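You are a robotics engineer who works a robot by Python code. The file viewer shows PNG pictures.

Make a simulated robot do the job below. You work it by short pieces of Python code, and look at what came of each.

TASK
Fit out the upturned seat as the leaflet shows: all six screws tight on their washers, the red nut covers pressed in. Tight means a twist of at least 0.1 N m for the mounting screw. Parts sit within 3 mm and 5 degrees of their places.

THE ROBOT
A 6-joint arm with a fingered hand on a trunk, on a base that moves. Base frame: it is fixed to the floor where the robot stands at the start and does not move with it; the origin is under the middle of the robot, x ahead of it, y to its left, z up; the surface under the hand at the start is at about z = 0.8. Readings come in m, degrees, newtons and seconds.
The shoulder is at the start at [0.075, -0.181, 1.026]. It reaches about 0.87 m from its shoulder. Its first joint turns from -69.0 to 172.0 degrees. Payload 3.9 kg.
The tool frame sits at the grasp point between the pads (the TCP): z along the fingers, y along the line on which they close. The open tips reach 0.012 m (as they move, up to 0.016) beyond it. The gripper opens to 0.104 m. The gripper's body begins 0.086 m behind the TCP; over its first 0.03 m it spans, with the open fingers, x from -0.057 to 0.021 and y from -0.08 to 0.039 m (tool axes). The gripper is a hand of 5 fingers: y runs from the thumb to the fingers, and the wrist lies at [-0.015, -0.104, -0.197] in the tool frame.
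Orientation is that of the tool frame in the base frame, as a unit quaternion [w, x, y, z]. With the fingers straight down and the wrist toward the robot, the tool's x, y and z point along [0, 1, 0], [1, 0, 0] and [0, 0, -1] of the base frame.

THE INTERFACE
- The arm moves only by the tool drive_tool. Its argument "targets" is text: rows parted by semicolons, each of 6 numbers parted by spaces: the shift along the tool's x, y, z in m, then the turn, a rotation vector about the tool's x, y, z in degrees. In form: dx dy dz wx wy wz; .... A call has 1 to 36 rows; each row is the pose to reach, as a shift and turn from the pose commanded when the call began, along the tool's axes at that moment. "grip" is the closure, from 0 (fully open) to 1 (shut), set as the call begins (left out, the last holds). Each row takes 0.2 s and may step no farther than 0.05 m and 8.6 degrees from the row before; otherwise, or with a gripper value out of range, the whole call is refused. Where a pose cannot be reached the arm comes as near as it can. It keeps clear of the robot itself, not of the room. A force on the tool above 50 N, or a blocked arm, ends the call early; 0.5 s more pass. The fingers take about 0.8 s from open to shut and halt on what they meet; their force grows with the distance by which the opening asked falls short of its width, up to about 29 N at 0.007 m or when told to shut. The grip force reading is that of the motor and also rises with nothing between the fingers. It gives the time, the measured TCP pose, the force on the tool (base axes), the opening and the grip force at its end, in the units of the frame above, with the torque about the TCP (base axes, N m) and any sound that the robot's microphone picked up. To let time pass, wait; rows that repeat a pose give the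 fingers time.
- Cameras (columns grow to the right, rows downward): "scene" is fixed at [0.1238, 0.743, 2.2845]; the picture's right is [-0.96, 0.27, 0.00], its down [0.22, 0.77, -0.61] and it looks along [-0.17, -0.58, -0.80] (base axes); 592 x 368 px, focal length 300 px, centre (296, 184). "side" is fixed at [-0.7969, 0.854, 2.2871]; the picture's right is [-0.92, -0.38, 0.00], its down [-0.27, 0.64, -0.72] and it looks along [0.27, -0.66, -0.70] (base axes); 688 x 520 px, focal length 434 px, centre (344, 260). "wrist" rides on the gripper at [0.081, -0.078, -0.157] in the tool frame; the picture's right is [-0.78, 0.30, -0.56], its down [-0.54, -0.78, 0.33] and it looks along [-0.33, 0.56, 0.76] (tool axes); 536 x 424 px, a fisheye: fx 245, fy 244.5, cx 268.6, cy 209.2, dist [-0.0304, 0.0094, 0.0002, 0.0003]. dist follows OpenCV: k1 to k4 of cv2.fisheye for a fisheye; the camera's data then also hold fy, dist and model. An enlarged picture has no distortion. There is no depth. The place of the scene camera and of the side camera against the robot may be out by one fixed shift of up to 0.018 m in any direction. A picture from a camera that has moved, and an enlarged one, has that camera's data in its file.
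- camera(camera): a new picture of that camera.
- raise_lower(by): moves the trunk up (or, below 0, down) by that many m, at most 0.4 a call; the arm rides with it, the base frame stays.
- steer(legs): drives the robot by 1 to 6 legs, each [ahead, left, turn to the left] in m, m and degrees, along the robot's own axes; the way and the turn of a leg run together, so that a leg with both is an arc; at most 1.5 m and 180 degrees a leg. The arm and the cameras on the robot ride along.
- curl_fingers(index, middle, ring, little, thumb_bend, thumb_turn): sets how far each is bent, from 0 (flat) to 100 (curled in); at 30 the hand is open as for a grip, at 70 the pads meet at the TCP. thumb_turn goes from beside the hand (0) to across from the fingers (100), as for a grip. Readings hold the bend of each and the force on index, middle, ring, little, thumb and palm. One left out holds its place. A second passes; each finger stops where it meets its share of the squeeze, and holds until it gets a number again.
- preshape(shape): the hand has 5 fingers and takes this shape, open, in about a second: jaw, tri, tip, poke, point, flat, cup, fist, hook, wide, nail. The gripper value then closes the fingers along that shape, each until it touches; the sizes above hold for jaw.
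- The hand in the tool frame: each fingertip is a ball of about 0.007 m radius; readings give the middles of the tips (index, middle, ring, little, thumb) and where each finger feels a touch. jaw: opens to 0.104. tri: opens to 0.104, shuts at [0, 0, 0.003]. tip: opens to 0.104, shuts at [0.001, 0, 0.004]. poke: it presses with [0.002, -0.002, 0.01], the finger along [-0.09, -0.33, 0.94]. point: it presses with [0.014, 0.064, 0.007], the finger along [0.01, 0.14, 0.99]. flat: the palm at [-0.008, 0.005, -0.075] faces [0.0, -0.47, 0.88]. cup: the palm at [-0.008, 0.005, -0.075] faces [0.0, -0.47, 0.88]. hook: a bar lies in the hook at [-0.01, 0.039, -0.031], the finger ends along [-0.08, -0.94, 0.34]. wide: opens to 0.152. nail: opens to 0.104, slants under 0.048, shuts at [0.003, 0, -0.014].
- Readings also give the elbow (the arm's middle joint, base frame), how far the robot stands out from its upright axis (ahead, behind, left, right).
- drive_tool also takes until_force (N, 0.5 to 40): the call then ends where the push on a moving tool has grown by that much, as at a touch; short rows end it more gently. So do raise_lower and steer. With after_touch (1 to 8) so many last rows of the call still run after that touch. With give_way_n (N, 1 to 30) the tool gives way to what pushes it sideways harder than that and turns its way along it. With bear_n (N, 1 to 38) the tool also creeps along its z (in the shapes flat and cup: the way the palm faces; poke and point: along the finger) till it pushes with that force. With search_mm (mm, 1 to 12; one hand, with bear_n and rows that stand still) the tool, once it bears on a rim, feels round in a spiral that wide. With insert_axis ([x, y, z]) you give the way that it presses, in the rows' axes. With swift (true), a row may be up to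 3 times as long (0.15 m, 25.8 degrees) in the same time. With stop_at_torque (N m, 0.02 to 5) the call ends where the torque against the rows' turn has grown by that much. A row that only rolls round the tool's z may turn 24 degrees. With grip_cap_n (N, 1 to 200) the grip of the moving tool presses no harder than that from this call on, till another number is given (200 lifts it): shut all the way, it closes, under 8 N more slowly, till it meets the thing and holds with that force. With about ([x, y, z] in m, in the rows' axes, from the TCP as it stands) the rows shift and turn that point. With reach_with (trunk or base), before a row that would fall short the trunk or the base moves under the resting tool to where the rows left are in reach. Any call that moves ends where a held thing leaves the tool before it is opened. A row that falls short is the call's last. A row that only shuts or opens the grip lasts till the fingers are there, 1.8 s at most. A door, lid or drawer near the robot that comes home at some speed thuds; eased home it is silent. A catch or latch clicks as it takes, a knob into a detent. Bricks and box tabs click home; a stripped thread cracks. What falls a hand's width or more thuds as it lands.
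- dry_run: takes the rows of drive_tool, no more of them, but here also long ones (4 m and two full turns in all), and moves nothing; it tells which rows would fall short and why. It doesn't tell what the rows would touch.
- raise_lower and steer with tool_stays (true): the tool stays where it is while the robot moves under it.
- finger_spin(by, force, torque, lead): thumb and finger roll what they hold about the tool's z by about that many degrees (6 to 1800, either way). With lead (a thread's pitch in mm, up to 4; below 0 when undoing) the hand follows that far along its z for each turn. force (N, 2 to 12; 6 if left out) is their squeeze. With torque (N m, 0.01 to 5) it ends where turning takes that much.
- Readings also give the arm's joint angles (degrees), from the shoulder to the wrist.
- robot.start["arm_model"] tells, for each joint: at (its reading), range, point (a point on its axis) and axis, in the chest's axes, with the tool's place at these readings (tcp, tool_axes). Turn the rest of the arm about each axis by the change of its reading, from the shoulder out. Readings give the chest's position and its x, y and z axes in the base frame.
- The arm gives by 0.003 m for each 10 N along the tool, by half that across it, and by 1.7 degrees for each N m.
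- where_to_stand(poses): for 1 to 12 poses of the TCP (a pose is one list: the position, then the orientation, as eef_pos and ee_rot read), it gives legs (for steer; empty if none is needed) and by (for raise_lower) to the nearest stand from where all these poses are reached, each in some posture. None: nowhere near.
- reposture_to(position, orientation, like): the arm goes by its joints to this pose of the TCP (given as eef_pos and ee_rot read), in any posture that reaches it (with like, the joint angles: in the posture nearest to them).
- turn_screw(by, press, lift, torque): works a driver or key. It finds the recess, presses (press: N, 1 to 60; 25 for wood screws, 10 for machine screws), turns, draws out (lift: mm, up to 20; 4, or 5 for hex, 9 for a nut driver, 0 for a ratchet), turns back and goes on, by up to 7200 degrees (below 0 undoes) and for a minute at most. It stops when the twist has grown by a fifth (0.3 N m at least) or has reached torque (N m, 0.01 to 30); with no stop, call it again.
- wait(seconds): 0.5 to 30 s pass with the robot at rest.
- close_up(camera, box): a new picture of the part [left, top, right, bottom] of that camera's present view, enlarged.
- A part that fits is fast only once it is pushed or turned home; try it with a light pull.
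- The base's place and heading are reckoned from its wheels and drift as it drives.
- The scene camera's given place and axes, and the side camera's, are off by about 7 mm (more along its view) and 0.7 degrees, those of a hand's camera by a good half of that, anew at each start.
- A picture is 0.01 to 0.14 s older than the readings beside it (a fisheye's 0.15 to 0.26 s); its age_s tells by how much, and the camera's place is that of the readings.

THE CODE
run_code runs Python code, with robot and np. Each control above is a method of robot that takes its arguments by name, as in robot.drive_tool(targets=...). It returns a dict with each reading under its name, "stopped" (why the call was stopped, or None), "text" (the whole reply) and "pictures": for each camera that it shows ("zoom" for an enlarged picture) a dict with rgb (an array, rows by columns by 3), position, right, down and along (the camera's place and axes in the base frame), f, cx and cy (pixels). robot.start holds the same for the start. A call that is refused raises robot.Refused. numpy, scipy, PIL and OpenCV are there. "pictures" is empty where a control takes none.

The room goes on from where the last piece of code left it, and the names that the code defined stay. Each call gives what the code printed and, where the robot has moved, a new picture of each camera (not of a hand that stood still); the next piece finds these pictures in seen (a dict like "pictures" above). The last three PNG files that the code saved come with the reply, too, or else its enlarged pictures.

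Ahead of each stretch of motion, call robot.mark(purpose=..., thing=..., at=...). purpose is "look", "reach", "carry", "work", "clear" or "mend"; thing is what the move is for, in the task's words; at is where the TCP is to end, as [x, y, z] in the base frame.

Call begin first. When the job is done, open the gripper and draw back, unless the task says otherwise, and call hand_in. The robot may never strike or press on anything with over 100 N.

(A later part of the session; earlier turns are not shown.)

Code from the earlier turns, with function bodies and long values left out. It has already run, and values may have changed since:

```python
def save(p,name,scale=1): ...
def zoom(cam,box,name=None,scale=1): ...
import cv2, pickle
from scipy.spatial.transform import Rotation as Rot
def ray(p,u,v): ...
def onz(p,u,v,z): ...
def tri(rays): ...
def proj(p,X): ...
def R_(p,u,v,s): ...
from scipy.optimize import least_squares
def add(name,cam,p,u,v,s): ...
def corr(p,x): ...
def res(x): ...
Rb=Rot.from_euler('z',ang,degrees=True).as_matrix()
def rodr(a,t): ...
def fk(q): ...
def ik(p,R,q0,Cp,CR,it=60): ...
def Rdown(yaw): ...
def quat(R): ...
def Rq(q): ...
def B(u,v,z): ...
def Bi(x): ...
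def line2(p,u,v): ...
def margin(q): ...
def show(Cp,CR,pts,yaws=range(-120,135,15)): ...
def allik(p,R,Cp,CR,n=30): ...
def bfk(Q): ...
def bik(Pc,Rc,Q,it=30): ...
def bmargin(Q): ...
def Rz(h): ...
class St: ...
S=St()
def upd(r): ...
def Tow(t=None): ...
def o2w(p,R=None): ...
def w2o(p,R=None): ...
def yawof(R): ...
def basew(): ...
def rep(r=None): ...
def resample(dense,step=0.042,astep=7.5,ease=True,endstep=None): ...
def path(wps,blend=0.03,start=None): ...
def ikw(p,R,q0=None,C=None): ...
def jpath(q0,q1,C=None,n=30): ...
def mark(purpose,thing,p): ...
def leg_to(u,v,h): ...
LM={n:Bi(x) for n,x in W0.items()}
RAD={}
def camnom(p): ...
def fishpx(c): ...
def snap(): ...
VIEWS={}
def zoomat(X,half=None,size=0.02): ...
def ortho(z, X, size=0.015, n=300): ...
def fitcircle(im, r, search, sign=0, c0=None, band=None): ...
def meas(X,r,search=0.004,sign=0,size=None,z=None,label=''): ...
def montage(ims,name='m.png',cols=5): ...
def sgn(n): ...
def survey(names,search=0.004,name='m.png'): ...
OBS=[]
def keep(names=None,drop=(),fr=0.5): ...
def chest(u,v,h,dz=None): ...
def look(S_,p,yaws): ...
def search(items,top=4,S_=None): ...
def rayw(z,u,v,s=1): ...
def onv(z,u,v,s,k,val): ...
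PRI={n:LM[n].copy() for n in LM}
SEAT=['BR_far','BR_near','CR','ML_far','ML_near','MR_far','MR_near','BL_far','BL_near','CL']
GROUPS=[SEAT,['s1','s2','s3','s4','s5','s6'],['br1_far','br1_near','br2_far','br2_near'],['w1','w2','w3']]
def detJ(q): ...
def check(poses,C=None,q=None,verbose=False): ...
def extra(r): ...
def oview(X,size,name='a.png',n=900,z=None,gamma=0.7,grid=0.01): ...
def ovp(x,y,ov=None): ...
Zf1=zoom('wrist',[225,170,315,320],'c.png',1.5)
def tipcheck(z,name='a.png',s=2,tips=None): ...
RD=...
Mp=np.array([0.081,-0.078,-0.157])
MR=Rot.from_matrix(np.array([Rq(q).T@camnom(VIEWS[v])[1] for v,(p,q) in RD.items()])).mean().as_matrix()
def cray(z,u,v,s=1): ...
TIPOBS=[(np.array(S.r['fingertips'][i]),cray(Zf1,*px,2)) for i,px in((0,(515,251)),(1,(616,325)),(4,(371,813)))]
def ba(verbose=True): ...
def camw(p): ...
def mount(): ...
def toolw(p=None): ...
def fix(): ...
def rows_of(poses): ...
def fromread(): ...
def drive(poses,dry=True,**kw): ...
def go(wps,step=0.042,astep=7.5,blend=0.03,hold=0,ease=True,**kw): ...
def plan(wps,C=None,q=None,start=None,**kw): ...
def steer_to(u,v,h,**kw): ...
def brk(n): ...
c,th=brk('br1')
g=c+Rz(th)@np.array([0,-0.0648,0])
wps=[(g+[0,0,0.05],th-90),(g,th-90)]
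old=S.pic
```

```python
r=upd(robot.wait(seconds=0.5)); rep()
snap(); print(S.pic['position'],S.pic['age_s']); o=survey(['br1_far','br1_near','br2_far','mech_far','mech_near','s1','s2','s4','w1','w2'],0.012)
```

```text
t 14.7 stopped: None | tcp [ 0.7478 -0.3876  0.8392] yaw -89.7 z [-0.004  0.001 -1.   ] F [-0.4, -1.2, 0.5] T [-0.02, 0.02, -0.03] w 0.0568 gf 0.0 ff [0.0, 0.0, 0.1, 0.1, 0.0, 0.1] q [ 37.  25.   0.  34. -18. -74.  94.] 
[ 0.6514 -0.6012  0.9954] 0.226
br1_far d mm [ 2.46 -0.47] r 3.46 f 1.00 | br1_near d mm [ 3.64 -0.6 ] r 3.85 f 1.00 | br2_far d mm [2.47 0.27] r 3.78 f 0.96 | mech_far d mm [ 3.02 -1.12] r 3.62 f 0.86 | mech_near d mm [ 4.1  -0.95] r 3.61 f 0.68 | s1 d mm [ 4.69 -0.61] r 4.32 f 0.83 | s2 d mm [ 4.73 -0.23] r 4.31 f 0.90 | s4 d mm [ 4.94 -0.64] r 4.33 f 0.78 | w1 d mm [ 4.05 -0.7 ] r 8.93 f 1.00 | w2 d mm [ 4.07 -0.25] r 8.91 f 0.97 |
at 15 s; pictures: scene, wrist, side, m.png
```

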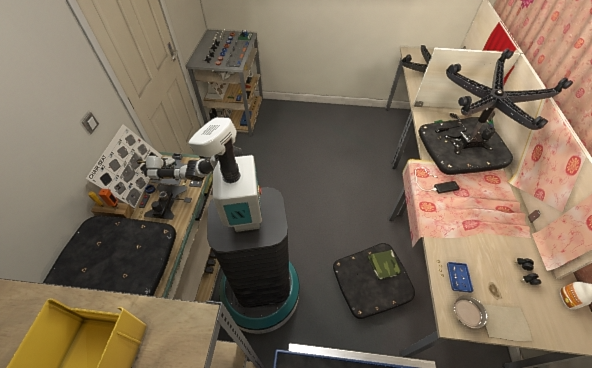

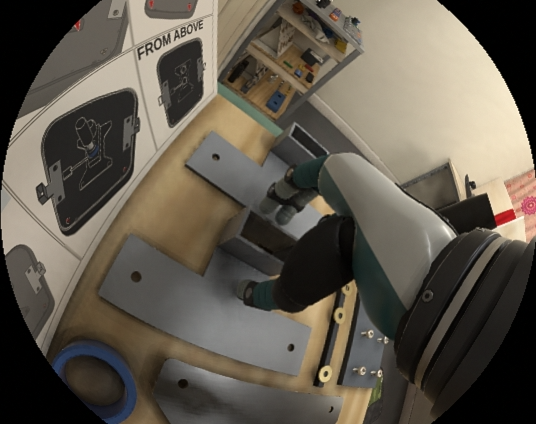

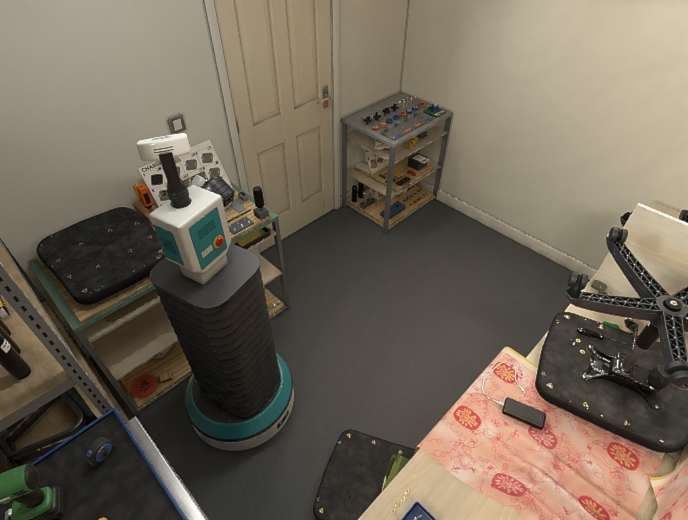

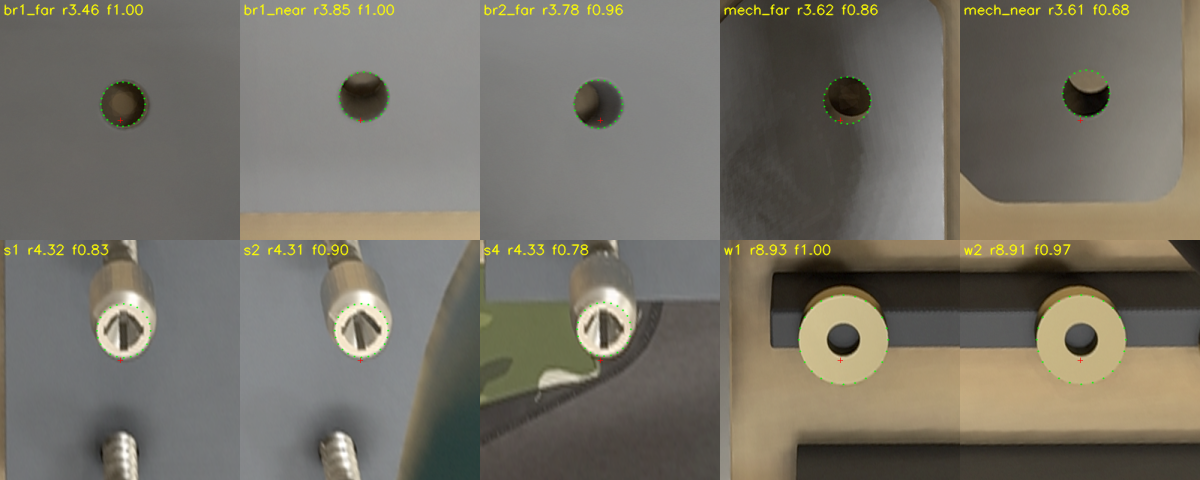

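```python
keep()
import inspect
src_patch=True
for v in (2,3,4,5): VIEWS[v]['ks']=3.0
def ba(verbose=True):
    ns=sorted(set(o[0] for o in OBS)); vs=sorted(set(o[1] for o in OBS)); ss=sorted(set(VIEWS[v]['stand'] for v in vs))
    ni=np.array([ns.index(o[0]) for o in OBS]); vi=np.array([vs.index(o[1]) for o in OBS]); D=np.array([o[2] for o in OBS]); dist=np.array([o[3] for o in OBS])
    si=np.array([ss.index(VIEWS[v]['stand']) for v in vs]); On=np.array([camnom(VIEWS[v])[0] for v in vs]); Rn=np.array([camnom(VIEWS[v])[1] for v in vs]); ks=np.array([VIEWS[v].get('ks',1.) for v in vs])[:,None]
    sig=0.00004+dist*0.00025; a,b,c=6,6+6*len(ss),6+6*len(ss)+6*len(vs); P0=np.array([PRI[n] for n in ns])
    gi=[[ns.index(n) for n in g if n in ns] for g in GROUPS]; TP=np.array([t[0] for t in TIPOBS]); TD=np.array([t[1] for t in TIPOBS])
    def f(x,parts=False):
        dc=x[:6]; T=x[a:b].reshape(-1,6); V=x[b:c].reshape(-1,6); X=x[c:].reshape(-1,3); Rd=Rot.from_rotvec(dc[3:]).as_matrix()
        A=(Rot.from_rotvec(T[:,3:]).as_matrix()@Rb.T)[si]
        o=np.einsum('nij,nj->ni',A,On+Rn@dc[:3])+T[si,:3]+V[:,:3]; Rc=Rot.from_rotvec(V[:,3:]).as_matrix()@A@Rn@Rd
        e=np.cross(X[ni]-o[vi],np.einsum('nij,nj->ni',Rc[vi],D)); et=np.cross(TP-(Mp+MR@dc[:3]),TD@(MR@Rd).T)
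        if parts: return e,V,et
        r=[(e/sig[:,None]).ravel(),(et/0.0007).ravel(),dc[:3]/0.005,dc[3:]/0.007,(V[:,:3]/S.sp/ks).ravel(),(V[:,3:]/S.sr/np.sqrt(ks)).ravel(),((X-P0)/0.03).ravel()]
        r+=[T[0]/1e-5,(np.diff(T,axis=0)[:,[0,1,5]]/np.array([0.01,0.01,0.02])).ravel(),(T[:,2]/0.0002),(T[:,3:5]/0.0003).ravel()]
        r+=[(X[g,2]-X[g,2].mean())/0.0001 for g in gi if len(g)>1]
        return np.concatenate(r)
    x0=np.r_[S.dc,np.concatenate([S.T[s] for s in ss]),np.concatenate([VIEWS[v].get('dv',np.zeros(6)) for v in vs]),np.concatenate([LM[n] for n in ns])]
    s=least_squares(f,x0,loss='soft_l1',f_scale=2,x_scale=0.001,max_nfev=20); x=s.x; S.dc=x[:6]
    for k,s_ in enumerate(ss): S.T[s_]=x[a+6*k:a+6*k+6]
    for k,v in enumerate(vs): VIEWS[v]['dv']=x[b+6*k:b+6*k+6]
    for k,n in enumerate(ns): LM[n]=x[c+3*k:c+3*k+3]
    e,V,et=f(x,True); cov=np.linalg.inv(s.jac.T@s.jac); sd=np.sqrt(np.diag(cov))
    print('dc',(S.dc*1000).round(2),'sd',(sd[:6]*1000).round(2),'rms mm %.2f'%(1000*np.sqrt((e**2).sum(1).mean())),'tips',(1000*np.linalg.norm(et,axis=1)).round(1),'T',(S.T[S.stand]*1000).round(1))
    for k,v in list(enumerate(vs))[0 if verbose else -1:]: print(' view',v,'dv',(V[k]*1000).round(2),'rms %.2f'%(1000*np.sqrt((e[vi==k]**2).sum(1).mean())),(vi==k).sum())
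    if verbose:
        for k,n in enumerate(ns): print(' ',n,LM[n],(sd[c+3*k:c+3*k+3]*1000).round(1))
ba(); fix(); c,th=brk('br1'); g=c+Rz(th)@np.array([0,-0.0648,0]); print(g,th)
```

```text
dc [ 0.19  7.56  2.61  8.87  4.68 -3.34] sd [0.61 0.86 1.88 3.4  2.19 4.34] rms mm 0.10 tips [1.3 0.2 1. ] T [-0.8  1.  -0.   0.   0.1  2. ]
 view 1 dv [-0.04  0.06  0.57  0.23 -0.66  0.05] rms 0.07 21
 view 2 dv [-0.06 -0.38 -0.88  0.82 -2.68 -0.03] rms 0.14 23
 view 3 dv [ 4.17  0.01  0.3  -2.82 -0.27 -0.29] rms 0.12 24
 view 4 dv [ 0.89 -1.48 -1.05  0.97 -1.86 -0.62] rms 0.09 17
 view 5 dv [ 1.27 -0.13 -1.89  0.88  0.13  0.41] rms 0.06 14
 view 8 dv [-0.63  0.18 -0.03  0.28  0.38 -0.18] rms 0.04 10
  BL_far [0.8487 0.425  0.8926] [5.  3.5 1.9]
  BL_near [0.708  0.4232 0.8926] [4.9 3.1 1.9]
  BR_far [0.8508 0.044  0.8926] [3.1 2.5 1.9]
  BR_near [0.7096 0.0434 0.8926] [2.9 2.  1.9]
  CL [0.5779 0.4068 0.8926] [4.8 2.8 1.9]
  CR [0.5795 0.0575 0.8926] [2.9 1.7 1.9]
  ML_far [0.8906 0.3044 0.8926] [4.4 3.3 1.9]
  ML_near [0.6821 0.3081 0.8926] [4.3 2.6 1.9]
  MR_far [0.8912 0.164  0.8926] [3.7 3.  1.9]
  MR_near [0.6831 0.1581 0.8926] [3.5 2.2 1.9]
  br1_far [ 0.8201 -0.3235  0.8183] [1.7 2.  1.8]
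  br1_near [ 0.6789 -0.3242  0.8184] [1.5 1.4 1.7]
  br2_far [ 0.8146 -0.4479  0.8184] [1.7 2.  1.8]
  br2_near [ 0.6735 -0.4465  0.8183] [1.5 1.4 1.8]
  mech_far [ 0.7643 -0.2698  0.8305] [1.7 1.8 1.8]
  mech_near [ 0.6142 -0.2705  0.8305] [1.6 1.3 1.7]
  s1 [ 0.5793 -0.3176  0.8335] [1.4 1.2 1.7]
  s2 [ 0.5795 -0.3627  0.8335] [1.4 1.1 1.7]
  s3 [ 0.5797 -0.4077  0.8335] [1.4 1.1 1.7]
  s4 [ 0.5393 -0.3178  0.8335] [1.4 1.1 1.7]
  s5 [ 0.5395 -0.3629  0.8335] [1.4 1.1 1.7]
  s6 [ 0.5397 -0.4079  0.8335] [1.4 1.1 1.7]
  w1 [ 0.6293 -0.3074  0.8231] [1.5 1.3 1.7]
  w2 [ 0.6296 -0.3714  0.8231] [1.4 1.3 1.7]
  w3 [ 0.6271 -0.4049  0.8231] [1.4 1.2 1.7]
  w4 [ 0.621  -0.5029  0.8163] [1.5 1.3 2.2]
tool [ 0.7477 -0.388   0.8383] yaw -89.80 z [-0.0018  0.0016 -1.    ] vs reading mm [ 2.3 -0.2 -0.9]
[ 0.7498 -0.3887  0.8184] 0.31013982157434344
at 15 s; pictures: none, as the robot has not moved
```

```python
def grip(g,**kw): return drive([(S.pw,S.Rw)],dry=False,grip=g,**kw)
r=grip(1.0); print(r['fingertips'])
mark('carry','first armrest bracket to the right side of the seat',(0.78,-0.021,0.916))
go([(S.pw+[0,0,0.04],S.Rw)],step=0.02,hold=2); print(S.r['fingertips'])
snap(); Zt=zoom('wrist',[90,170,330,410],'a.png',1.7)
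```

```text
t 16.9 stopped: None | tcp [ 0.7454 -0.3877  0.839 ] yaw -89.9 z [-0.004  0.001 -1.   ] F [-0.3, -1.1, 0.4] T [0.0, 0.02, -0.03] w 0.0207 gf 29.1 ff [13.7, 13.2, 0.1, 0.1, 27.0, 0.1] q [ 37.  25.   0.  34. -18. -75.  94.] 
   > mean force: [-0.16, -0.12, 0.09]
   > touch: [[0.0106, 0.0147, 0.004], [-0.008, 0.0142, 0.0028], -, -, [0.0004, -0.014, 0.0029]]
[[0.0098, 0.0178, 0.0038], [-0.0081, 0.0179, 0.0024], [-0.0255, -0.0077, -0.0615], [-0.036, -0.0066, -0.0668], [-0.0002, -0.018, 0.0023]]
t 18.2 stopped: None | tcp [ 0.7474 -0.3893  0.8801] yaw -89.7 z [-0.002 -0.    -1.   ] F [1.3, -0.3, -2.0] T [-0.09, 0.03, 0.04] w 0.0197 gf 29.0 ff [13.6, 13.3, 0.0, 0.0, 26.8, 0.0] q [ 34.  26.   0.  46. -16. -83.  91.] 
   > mean force: [0.22, 0.12, -2.1]
   > touch: [[0.0096, 0.014, 0.0029], [-0.0076, 0.0136, 0.004], -, -, [0.0003, -0.0137, 0.0024]]
[[0.0085, 0.0176, 0.004], [-0.0081, 0.0179, 0.0024], [-0.0248, -0.0033, -0.0661], [-0.0372, -0.0058, -0.0702], [0.0004, -0.0192, 0.0031]]
at 18 s; pictures: scene, wrist, side, a.png
```

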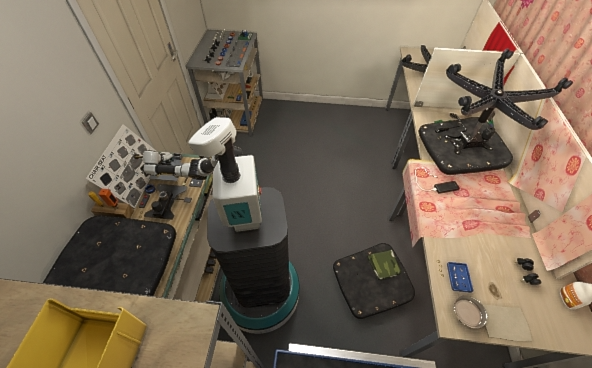

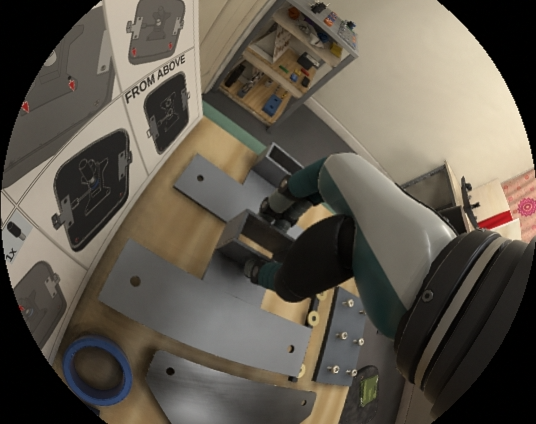

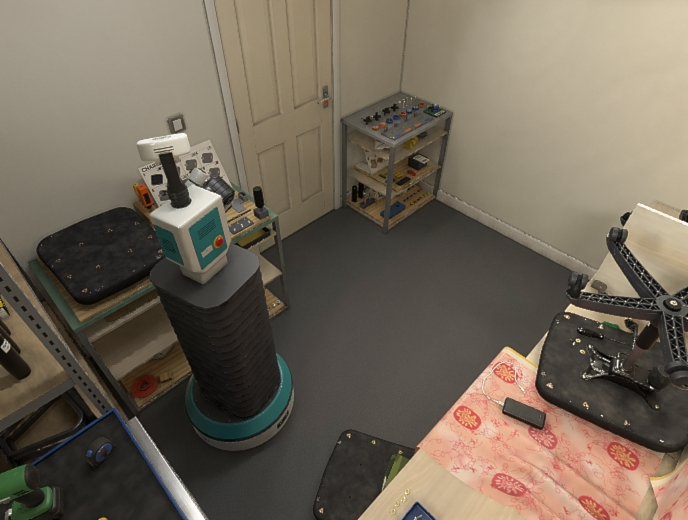

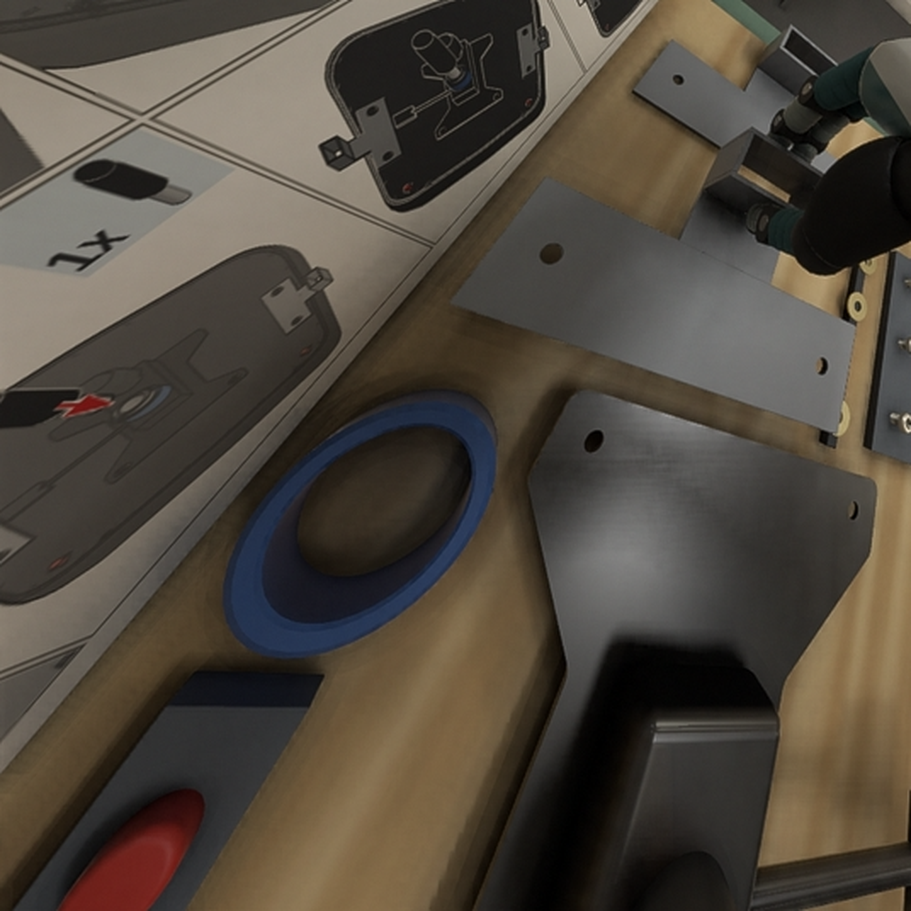

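```python
S.inh={n:S.Rw.T@(LM[n]+[0,0,0.04]-S.pw) for n in('br1_far','br1_near')}; print(S.inh)
for n in('br1_far','br1_near'): RAD.pop(n)
wps=[((0.748,-0.36,0.96),-90),((0.755,-0.095,0.96),-90)]; print(plan(wps))
go(wps,blend=0.05,hold=2)
snap(); o=survey(['BR_far','BR_near','CR','MR_near','mech_far','mech_near','br2_far','br2_near','s1','s4','w1','w2','w5','w6'],0.007)
```

```text
{'br1_far': array([ 0.0727, -0.0642,  0.0199]), 'br1_near': array([-0.0686, -0.0639,  0.0202])}
margin 8 err 0.0001 elbow_z 1.09 maxdq 8 det -42..-29 q [  42.   -3.    0.   56.  -39. -107.   99.]
t 21.0 stopped: None | tcp [ 0.7521 -0.0951  0.9614] yaw -89.7 z [ 0.002 -0.002 -1.   ] F [0.8, 1.2, -2.7] T [-0.06, 0.05, -0.02] w 0.0195 gf 29.5 ff [13.5, 13.3, 0.1, 0.1, 26.8, 0.0] q [  41.   -3.    0.   58.  -40. -108.   98.] 
   > mean force: [0.03, 0.01, -1.87]
   > touch: [[0.0094, 0.0137, 0.0041], [-0.008, 0.0139, 0.0044], -, -, [-0.0002, -0.0143, 0.0036]]
BR_far d mm [ 3.15 -1.41] r 3.54 f 1.00 | BR_near d mm [ 3.  -1.3] r 3.60 f 1.00 | mech_far d mm [ 2.74 -1.79] r 3.65 f 0.72 | mech_near d mm [ 2.   -2.23] r 3.64 f 0.65 | br2_far d mm [ 2.79 -2.31] r 3.80 f 0.83 | br2_near d mm [ 2.39 -2.98] r 3.80 f 0.90 | s1 d mm [6.13 4.09] r 4.23 f 0.40 | s4 d mm [-5.8   0.55] r 4.13 f 0.40 | w1 d mm [-6.79  1.62] r 9.27 f 0.39 | w2 d mm [ 3.22 -3.76] r 8.92 f 0.50 | w5 d mm [ 7.84 -0.07] r 8.82 f 0.67 | w6 d mm [0.34 3.39] r 8.70 f 0.49 |
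at 21 s; pictures: scene, wrist, side, m.png
```

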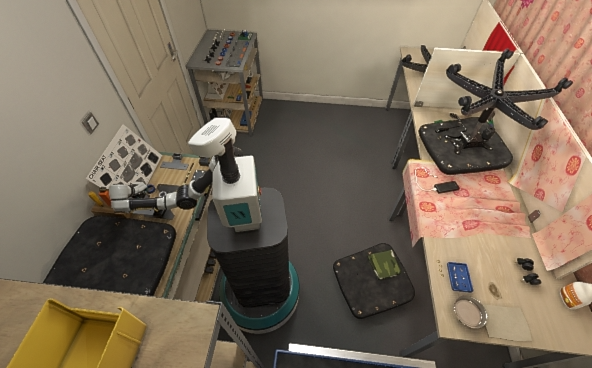

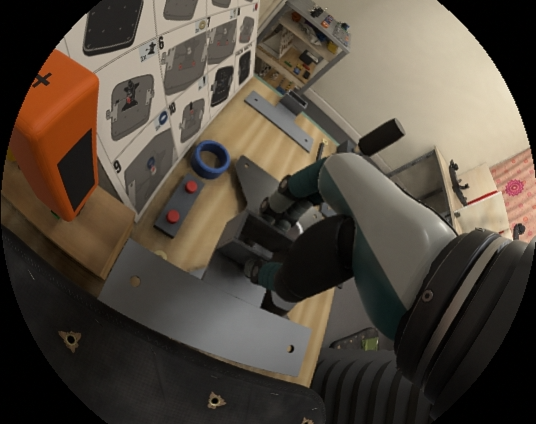

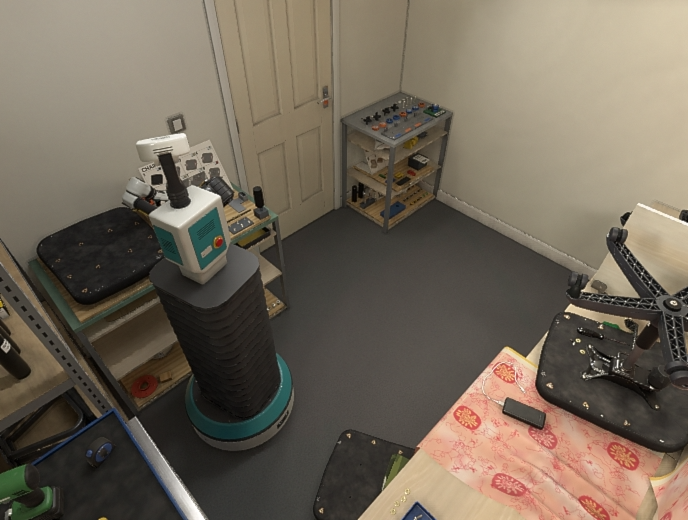

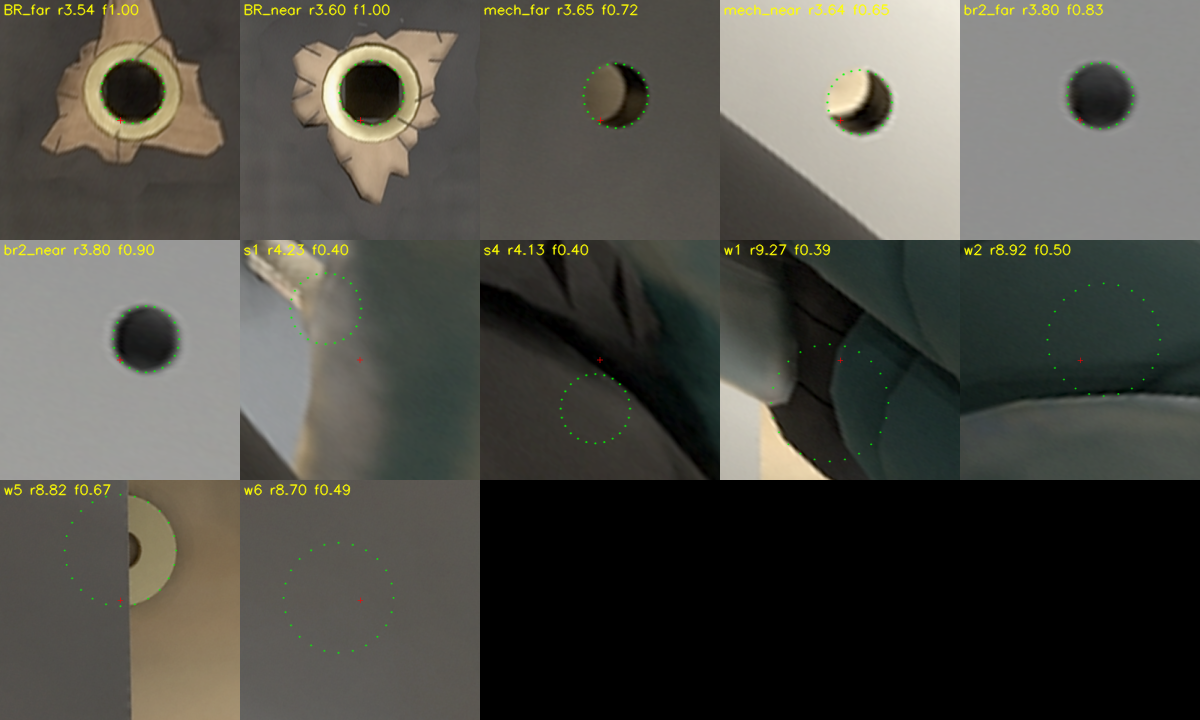

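```python
keep(['BR_far','BR_near','mech_far','mech_near','br2_far','br2_near']); S.sp=0.0015
for n in SEAT: RAD[n]=0.00355
for n in RAD:
    if n[:2]=='br': RAD[n]=0.0038
    if n[:4]=='mech': RAD[n]=0.0036
print('commanded',S.pw); ba(False); fix(); print(LM['BR_far'],LM['BR_near'],np.linalg.norm(LM['BR_far']-LM['BR_near']),np.linalg.norm(LM['br2_far']-LM['br2_near']))
def inhand_pair(names,r,L,search=0.004,name='m.png'):
    ms=[meas(S.pw+S.Rw@S.inh[n],r,search,0,label=n) for n in names]; montage([m['im'] for m in ms],name)
    mp,mR=mount(); ds=[mR@m['d'] for m in ms]; z0=[S.inh[n][2] for n in names]
    f=lambda dz:[mp+d*(z+dz-mp[2])/d[2] for d,z in zip(ds,z0)]
    from scipy.optimize import brentq
    dz=brentq(lambda a:np.linalg.norm(np.subtract(*f(a)))-L,-0.03,0.03); print('dz',round(dz,4),f(dz),[round(m['fr'],2) for m in ms]); return f(dz)
hh=inhand_pair(['br1_far','br1_near'],0.0038,np.linalg.norm(LM['br1_far']-LM['br1_near']))
ZZ={}
def store(key,X,size):
    z=zoomat(X,size=size)
    if z is not None: ZZ.setdefault(key,[]).append(z)
    return z
store('drv',(0.905,-0.058,1.04),0.04); store('dhole',(0.905,-0.058,0.90),0.04); store('cov',(0.818,-0.16,0.835),0.04); store('ring',(0.815,-0.244,0.838),0.035)
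oview((0.905,-0.058,1.038),0.035,'a.png',700,z=ZZ['drv'][-1]); oview((0.818,-0.16,0.834),0.045,'b.png',700,z=ZZ['cov'][-1])
```

```text
commanded [ 0.755 -0.095  0.96 ]
dc [-0.03  6.66  1.43  5.37  5.56  0.59] sd [0.6  0.77 2.03 2.74 1.92 3.56] rms mm 0.10 tips [1.2 0.2 1.3] T [-3.6 -0.4 -0.   0.   0.   2.3]
 view 10 dv [-1.32  0.31 -0.06  0.34 -1.52  0.05] rms 0.07 6
tool [ 0.7501 -0.0986  0.9608] yaw -89.80 z [ 0.0039  0.0005 -1.    ] vs reading mm [ 0.9 -2.3 -0.7]
[0.8515 0.0419 0.8941] [0.7105 0.042  0.8941] 0.14099076730579868 0.14077006547348123
dz -0.0005 [array([ 0.0728, -0.0673,  0.0194]), array([-0.0682, -0.0661,  0.0196])] [np.float64(0.83), np.float64(0.82)]
at 21 s; pictures: m.png, a.png, b.png
```

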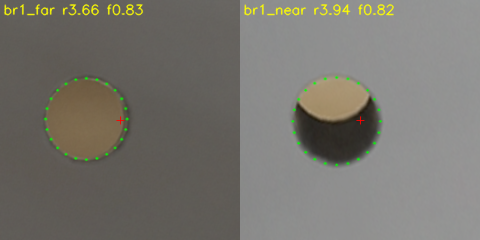

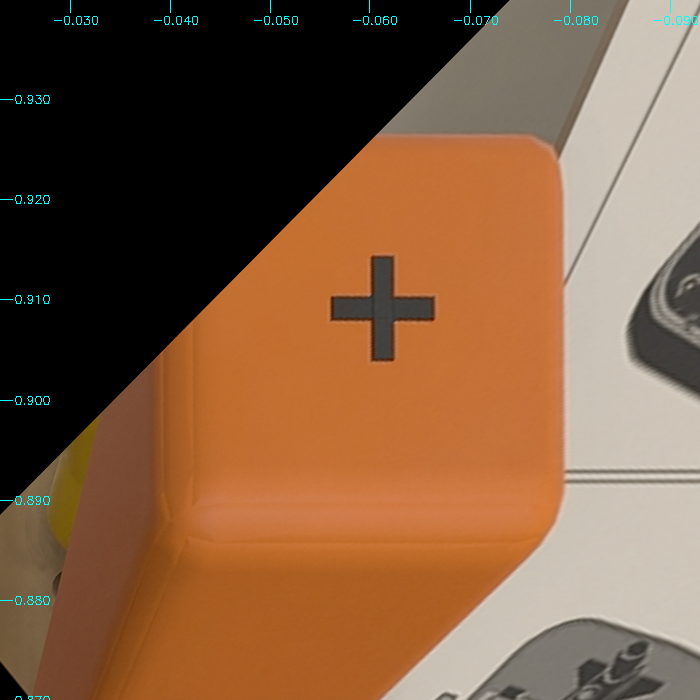

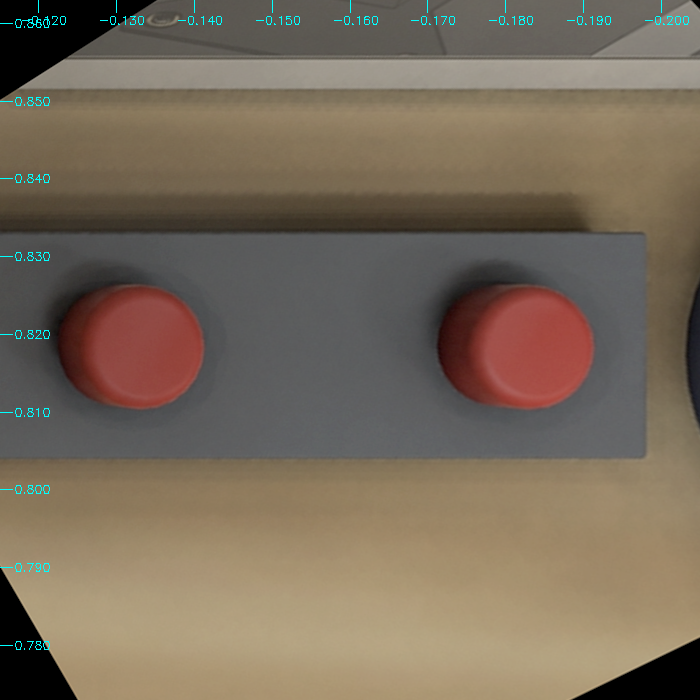

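```python
def align(hs,ts,zt):
    # tool pose (z down) that puts tool-frame points hs over world points ts, their mean height zt
    hs=np.array(hs); ts=np.array(ts); R0=Rdown(0); a=R0@(hs[0]-hs[1]); b=ts[0]-ts[1]
    yaw=np.degrees(np.arctan2(b[1],b[0])-np.arctan2(a[1],a[0])); yaw=(yaw+180)%360-180; R=Rdown(yaw); m=ts.mean(0).copy(); m[2]=zt
    return m-R@hs.mean(0),yaw
S.inh={'br1_far':hh[0],'br1_near':hh[1]}
p,yaw=align(hh,[LM['BR_far'],LM['BR_near']],0.8941+0.003+0.008); print(p,yaw)
wps=[((p[0]-0.008,p[1]-0.005,0.955),yaw),(p,yaw)]; print(plan(wps))
go(wps,step=0.03,blend=0.02,hold=2); snap()
def thru(names,z0,size=0.008):
    ims=[]
    for n in names:
        X=S.pw+S.Rw@S.inh[n]; z=zoomat(X,size=0.015); ims.append(oview(np.r_[X[:2],z0],size,None,450,z=z,gamma=0.5,grid=0.005))
    montage(ims,'a.png')
thru(['br1_far','br1_near'],0.8941,0.012)
o=survey(['CR','mech_far','mech_near','br2_far','br2_near'],0.007)
```

```text
[ 0.7781 -0.0247  0.9246] -90.5248380012536
margin 9 err 0.0002 elbow_z 1.11 maxdq 12 det -42..-23 q [ 55.  -8.   0.  25. -39. -96. 114.]
t 22.8 stopped: None | tcp [ 0.7773 -0.024   0.9227] yaw -90.9 z [-0.003 -0.005 -1.   ] F [0.2, 0.8, -2.4] T [-0.1, 0.05, 0.0] w 0.0194 gf 29.3 ff [13.8, 12.8, 0.1, 0.0, 26.9, 0.1] q [ 55.  -9.   0.  26. -39. -97. 115.] 
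   > mean force: [0.25, -0.22, -2.09]
   > touch: [[0.009, 0.0145, 0.0045], [-0.0076, 0.0132, 0.0026], -, -, [0.0014, -0.0142, 0.0026]]
CR d mm [-0.2  3.1] r 3.59 f 0.93 | mech_far d mm [-3.62  2.54] r 3.62 f 0.92 | mech_near d mm [-2.18  4.62] r 3.64 f 0.54 | br2_far d mm [-5.33  2.55] r 3.74 f 0.82 | br2_near d mm [-5.37  2.66] r 3.73 f 0.76 |
at 23 s; pictures: scene, wrist, side, a.png, m.png
```

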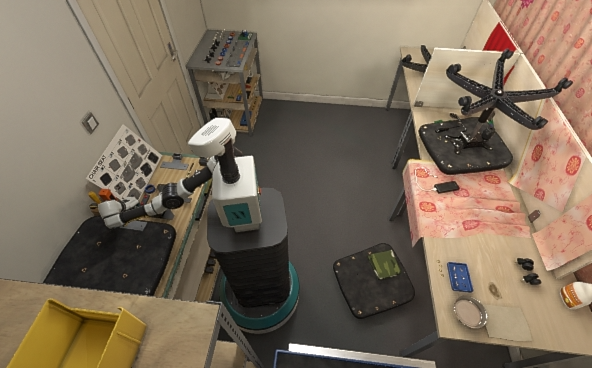

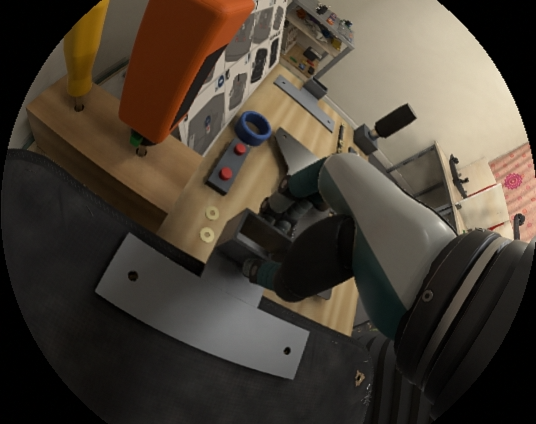

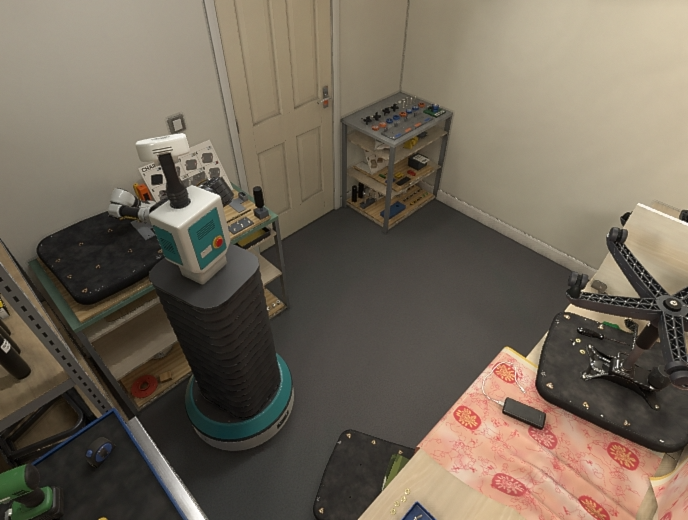

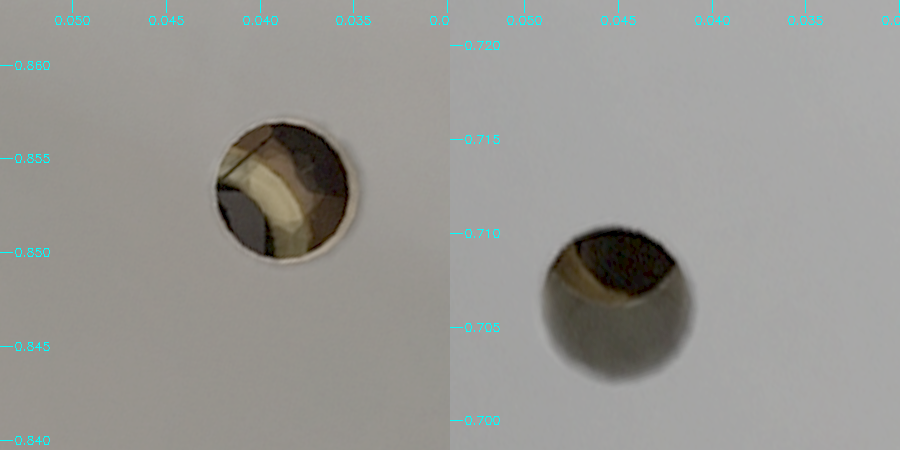

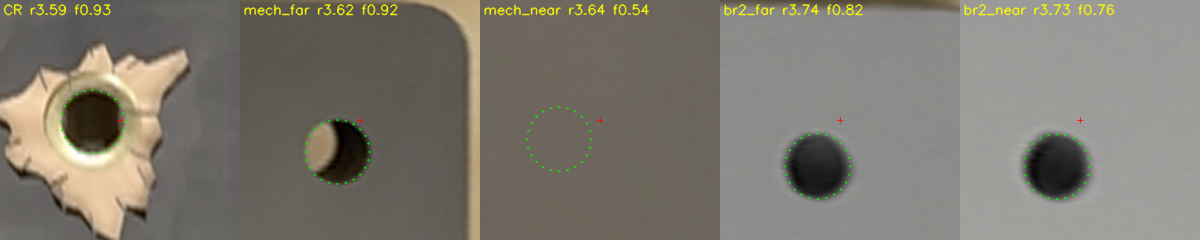

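```python
keep(['CR','mech_far','br2_far','br2_near']); S.sr=0.004
print('commanded',S.pw,yawof(S.Rw)); ba(False); fix()
hh=inhand_pair(['br1_far','br1_near'],0.0038,0.141,0.006)
print([S.pw+S.Rw@h for h in hh],LM['BR_far'],LM['BR_near']); print(S.r['fingertips'],S.r['bend'])
zoom('wrist',[190,170,330,310],'a.png',1.7); zoom('scene',[100,180,170,240],'b.png',1.7);
```

```text
commanded [ 0.7781 -0.0247  0.9246] -90.5248380012536
dc [ 0.27  6.71  1.15  5.79  3.89 -0.29] sd [0.65 0.77 2.02 2.79 2.28 3.35] rms mm 0.10 tips [1.2 0.2 1.3] T [-3.3 -1.5  0.   0.  -0.   4.2]
 view 11 dv [ 0.44 -0.51  1.02  0.41 -2.31  6.5 ] rms 0.04 4
tool [ 0.7784 -0.0246  0.9228] yaw -90.37 z [-0.0004 -0.0049 -1.    ] vs reading mm [ 0.7 -0.9  0.1]
dz 0.0001 [array([ 0.0759, -0.065 ,  0.0195]), array([-0.0651, -0.0688,  0.0197])] [np.float64(1.0), np.float64(0.83)]
[array([0.8547, 0.0398, 0.903 ]), array([0.7138, 0.0445, 0.9028])] [0.8516 0.043  0.8938] [0.7104 0.0429 0.8939]
[[0.0088, 0.0183, 0.0035], [-0.0081, 0.0179, 0.0024], [-0.0248, -0.0033, -0.0661], [-0.0372, -0.0058, -0.0702], [0.0021, -0.019, 0.0032]] [62.0, 62.0, 100.0, 100.0, 61.0, 100.0]
at 23 s; pictures: m.png, a.png, b.png
```

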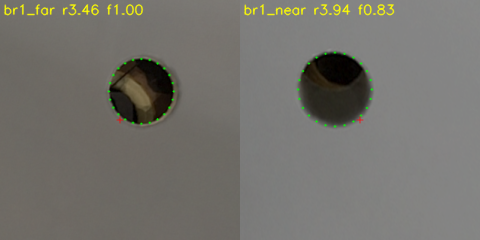

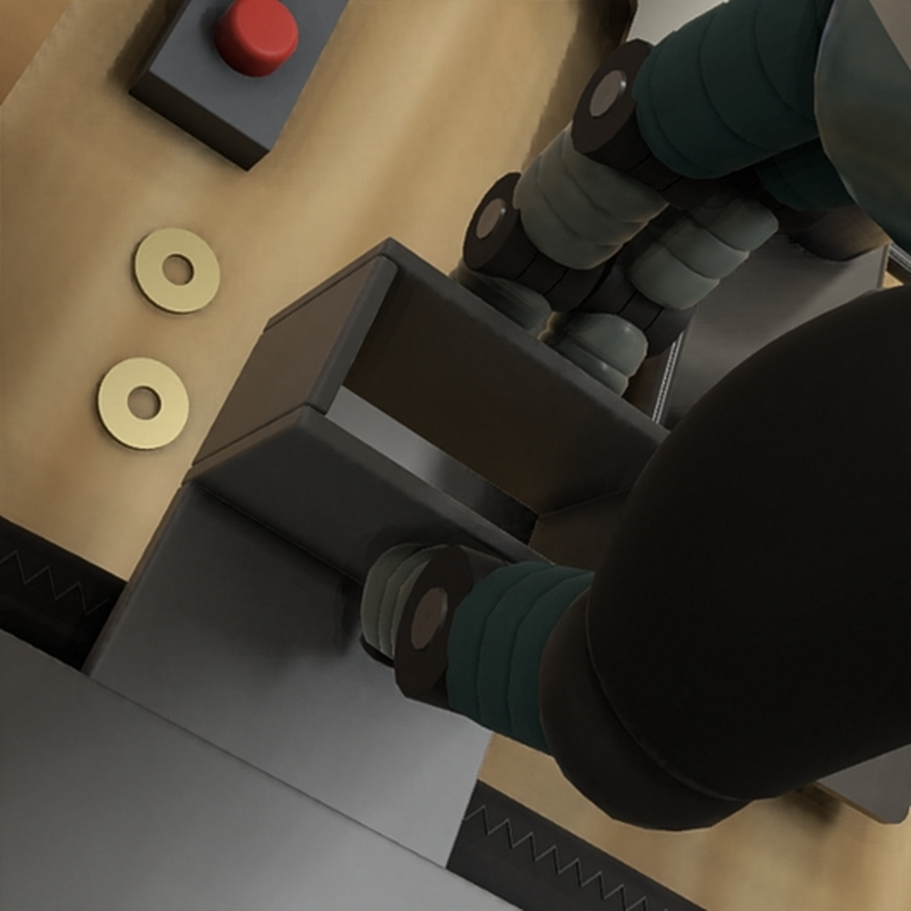

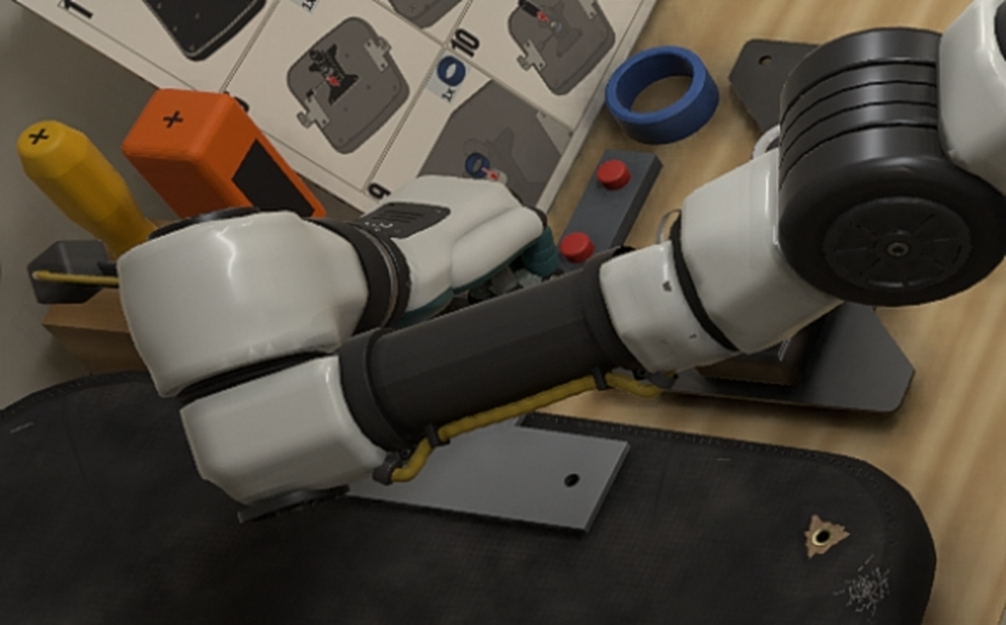

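```python
S.inh={'br1_far':hh[0],'br1_near':hh[1]}
zs=LM['BR_far'][2]
p,yaw=align(hh,[LM['BR_far'],LM['BR_near']],zs+0.003); print(p,yaw); R=Rdown(yaw)
ps_=[((S.pw+p)/2+[0,0,0.002],Rdown((yaw+yawof(S.Rw))/2)),(p+[0,0,0.003],R),(p+[0,0,0.002],R),(p+[0,0,0.001],R),(p,R),(p-[0,0,0.001],R),(p-[0,0,0.002],R),(p-[0,0,0.003],R),(p-[0,0,0.004],R)]
r=drive(ps_,until_force=2.5)
r=upd(robot.wait(seconds=0.5)); rep(); snap()
def thru2(names,targets,size=0.008,name='a.png'):
    ims=[]; S.ovs=[]
    for n,t in zip(names,targets):
        z=zoomat(LM[t],size=0.015); v=oview(LM[t],size,None,480,z=z,gamma=0.5,grid=0.005); cv2.drawMarker(v,(240,240),(255,0,0),cv2.MARKER_CROSS,10); ims.append(v); S.ovs.append(S.ov)
    montage(ims,name)
o=survey(['CR','mech_far','br2_far','br2_near'],0.007); thru2(['br1_far','br1_near'],['BR_far','BR_near'])
```

```text
[ 0.7774 -0.0241  0.9164] -88.42127003831654
t 24.8 stopped: stopped in row 8: the force on the tool changed by as much as was asked; the commanded pose now lies on the row's line, as far along as the tool got | tcp [ 0.7761 -0.0229  0.9188] yaw -88.7 z [-0.007  0.003 -1.   ] F [0.0, 0.6, -0.7] T [-0.01, -0.01, -0.04] w 0.0197 gf 28.8 ff [15.1, 12.5, 0.0, 0.0, 27.2, 0.1] q [ 54.  -9.   0.  27. -39. -96. 113.] 
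   > touch: [[0.0075, 0.0143, 0.0037], [-0.0094, 0.0143, 0.0031], -, -, [0.001, -0.014, 0.0031]]
   > stopped in row 8: the force on the tool changed by as much as was asked; the commanded pose now lies on the row's line, as far along as the tool got
t 25.3 stopped: None | tcp [ 0.7764 -0.0227  0.9189] yaw -88.7 z [-0.007  0.003 -1.   ] F [0.1, 0.2, -0.8] T [-0.03, -0.01, -0.06] w 0.0194 gf 28.2 ff [15.4, 11.8, 0.0, 0.0, 27.3, 0.0] q [ 54.  -9.   0.  27. -39. -96. 113.] 
CR d mm [-0.81  0.47] r 3.60 f 0.92 | mech_far d mm [0.81 1.07] r 3.63 f 0.93 | br2_far d mm [1.23 1.85] r 3.68 f 0.72 | br2_near d mm [1.35 1.49] r 3.74 f 0.81 |
at 25 s; pictures: scene, wrist, side, m.png, a.png
```

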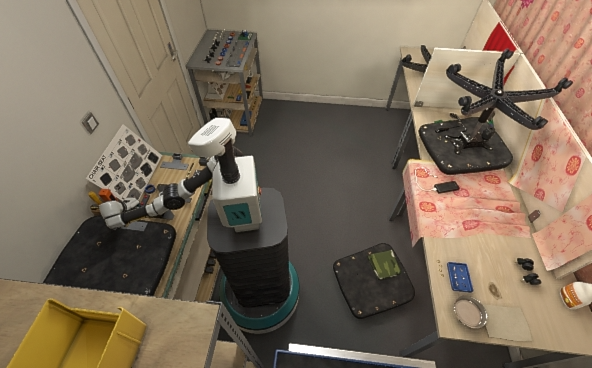

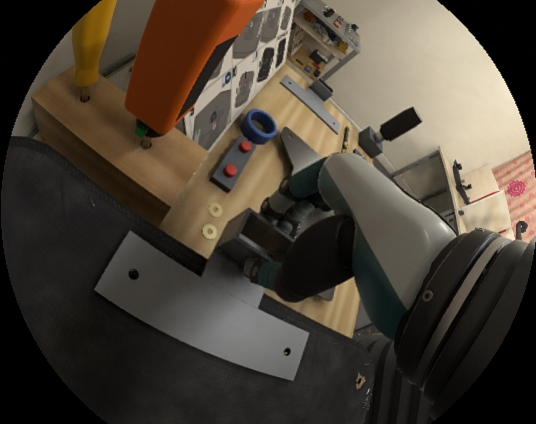

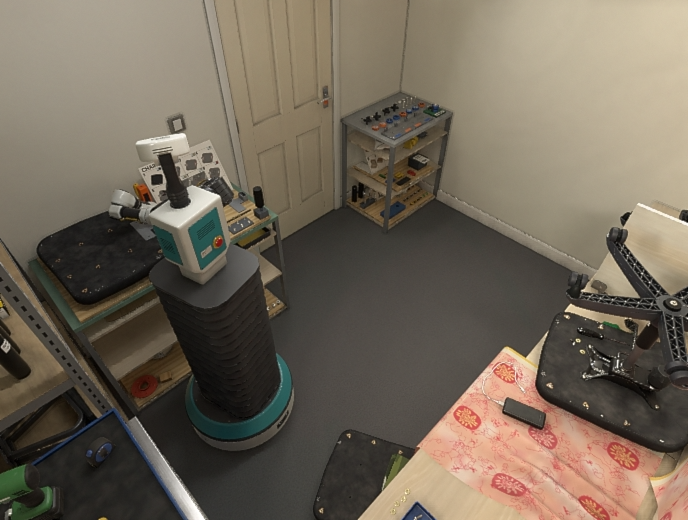

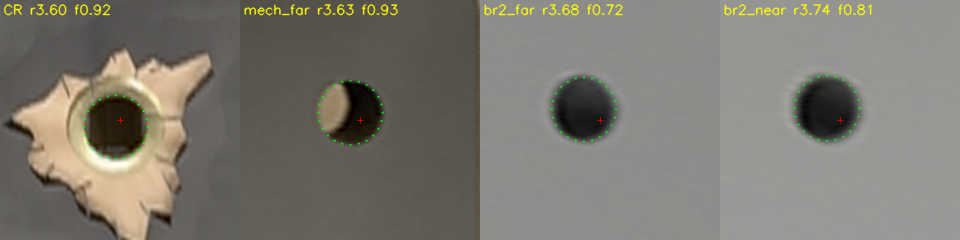

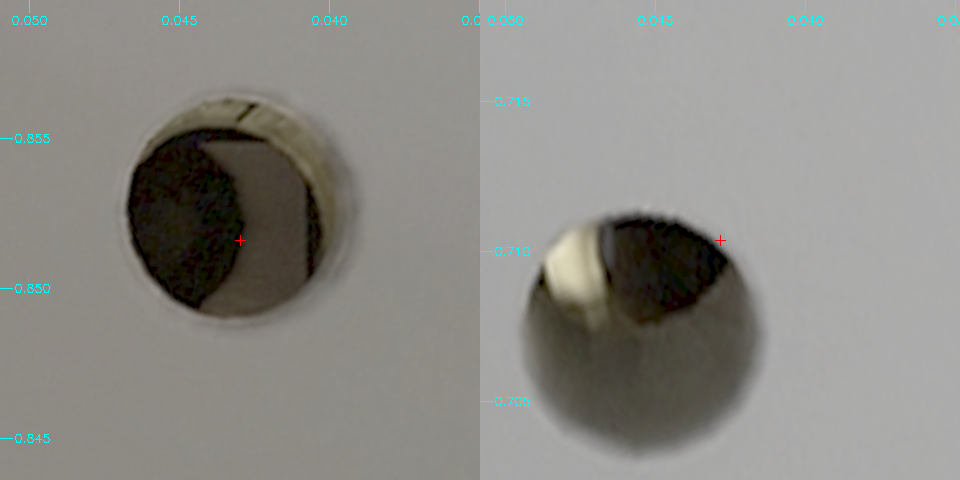

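```python
keep(['CR','mech_far','br2_far','br2_near']); ba(False); fix()
def nudge(e_far,e_near,Pf,Pn,lift=0.001,down=0.0003,**kw):
    # e: present error (hole - nut) in world u,v
    ef,en=np.r_[e_far,0],np.r_[e_near,0]; d=Pf-Pn; a=np.degrees(-np.cross(d,ef-en)[2]/(d@d)); m=(Pf+Pn)/2; sh=-(ef+en)/2
    p=m+Rz(a)@(S.pw-m)+sh; R=Rz(a)@S.Rw; print('turn',a,'shift',p-S.pw)
    return drive([((S.pw+p)/2+[0,0,lift],Rz(a/2)@S.Rw),(p+[0,0,lift],R),(p-[0,0,down],R),(p-[0,0,down],R),(p-[0,0,down],R)],**kw)
nudge([0.00087,-0.0007],[0.0007,0.0023],LM['BR_far'],LM['BR_near'])
snap(); thru2(['br1_far','br1_near'],['BR_far','BR_near'])
```

```text
dc [0.25 6.72 1.12 5.83 4.03 0.1 ] sd [0.63 0.74 2.02 2.6  2.13 3.13] rms mm 0.10 tips [1.2 0.2 1.3] T [-3.1 -1.4 -0.  -0.  -0.   3.8]
 view 12 dv [-0.16 -0.51 -0.39 -1.41 -0.32 -1.58] rms 0.02 4
tool [ 0.7782 -0.0229  0.9174] yaw -88.75 z [-0.0045  0.0017 -1.    ] vs reading mm [ 1.7 -0.  -1.5]
turn 1.2167231805565994 shift [ 0.0006 -0.0009  0.    ]
t 26.3 stopped: None | tcp [ 0.779  -0.0215  0.9182] yaw -87.7 z [ 0.002  0.002 -1.   ] F [0.5, 0.6, 0.5] T [-0.04, 0.01, -0.02] w 0.0193 gf 29.0 ff [15.0, 12.6, 0.0, 0.0, 27.4, 0.0] q [ 53.  -9.   0.  29. -40. -95. 112.] 
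   > mean force: [-0.03, -0.51, -0.73]
   > touch: [[0.0087, 0.0142, 0.004], [-0.0086, 0.0145, 0.0048], -, -, [-0.0008, -0.0139, 0.0028]]
at 26 s; pictures: scene, wrist, side, a.png
```

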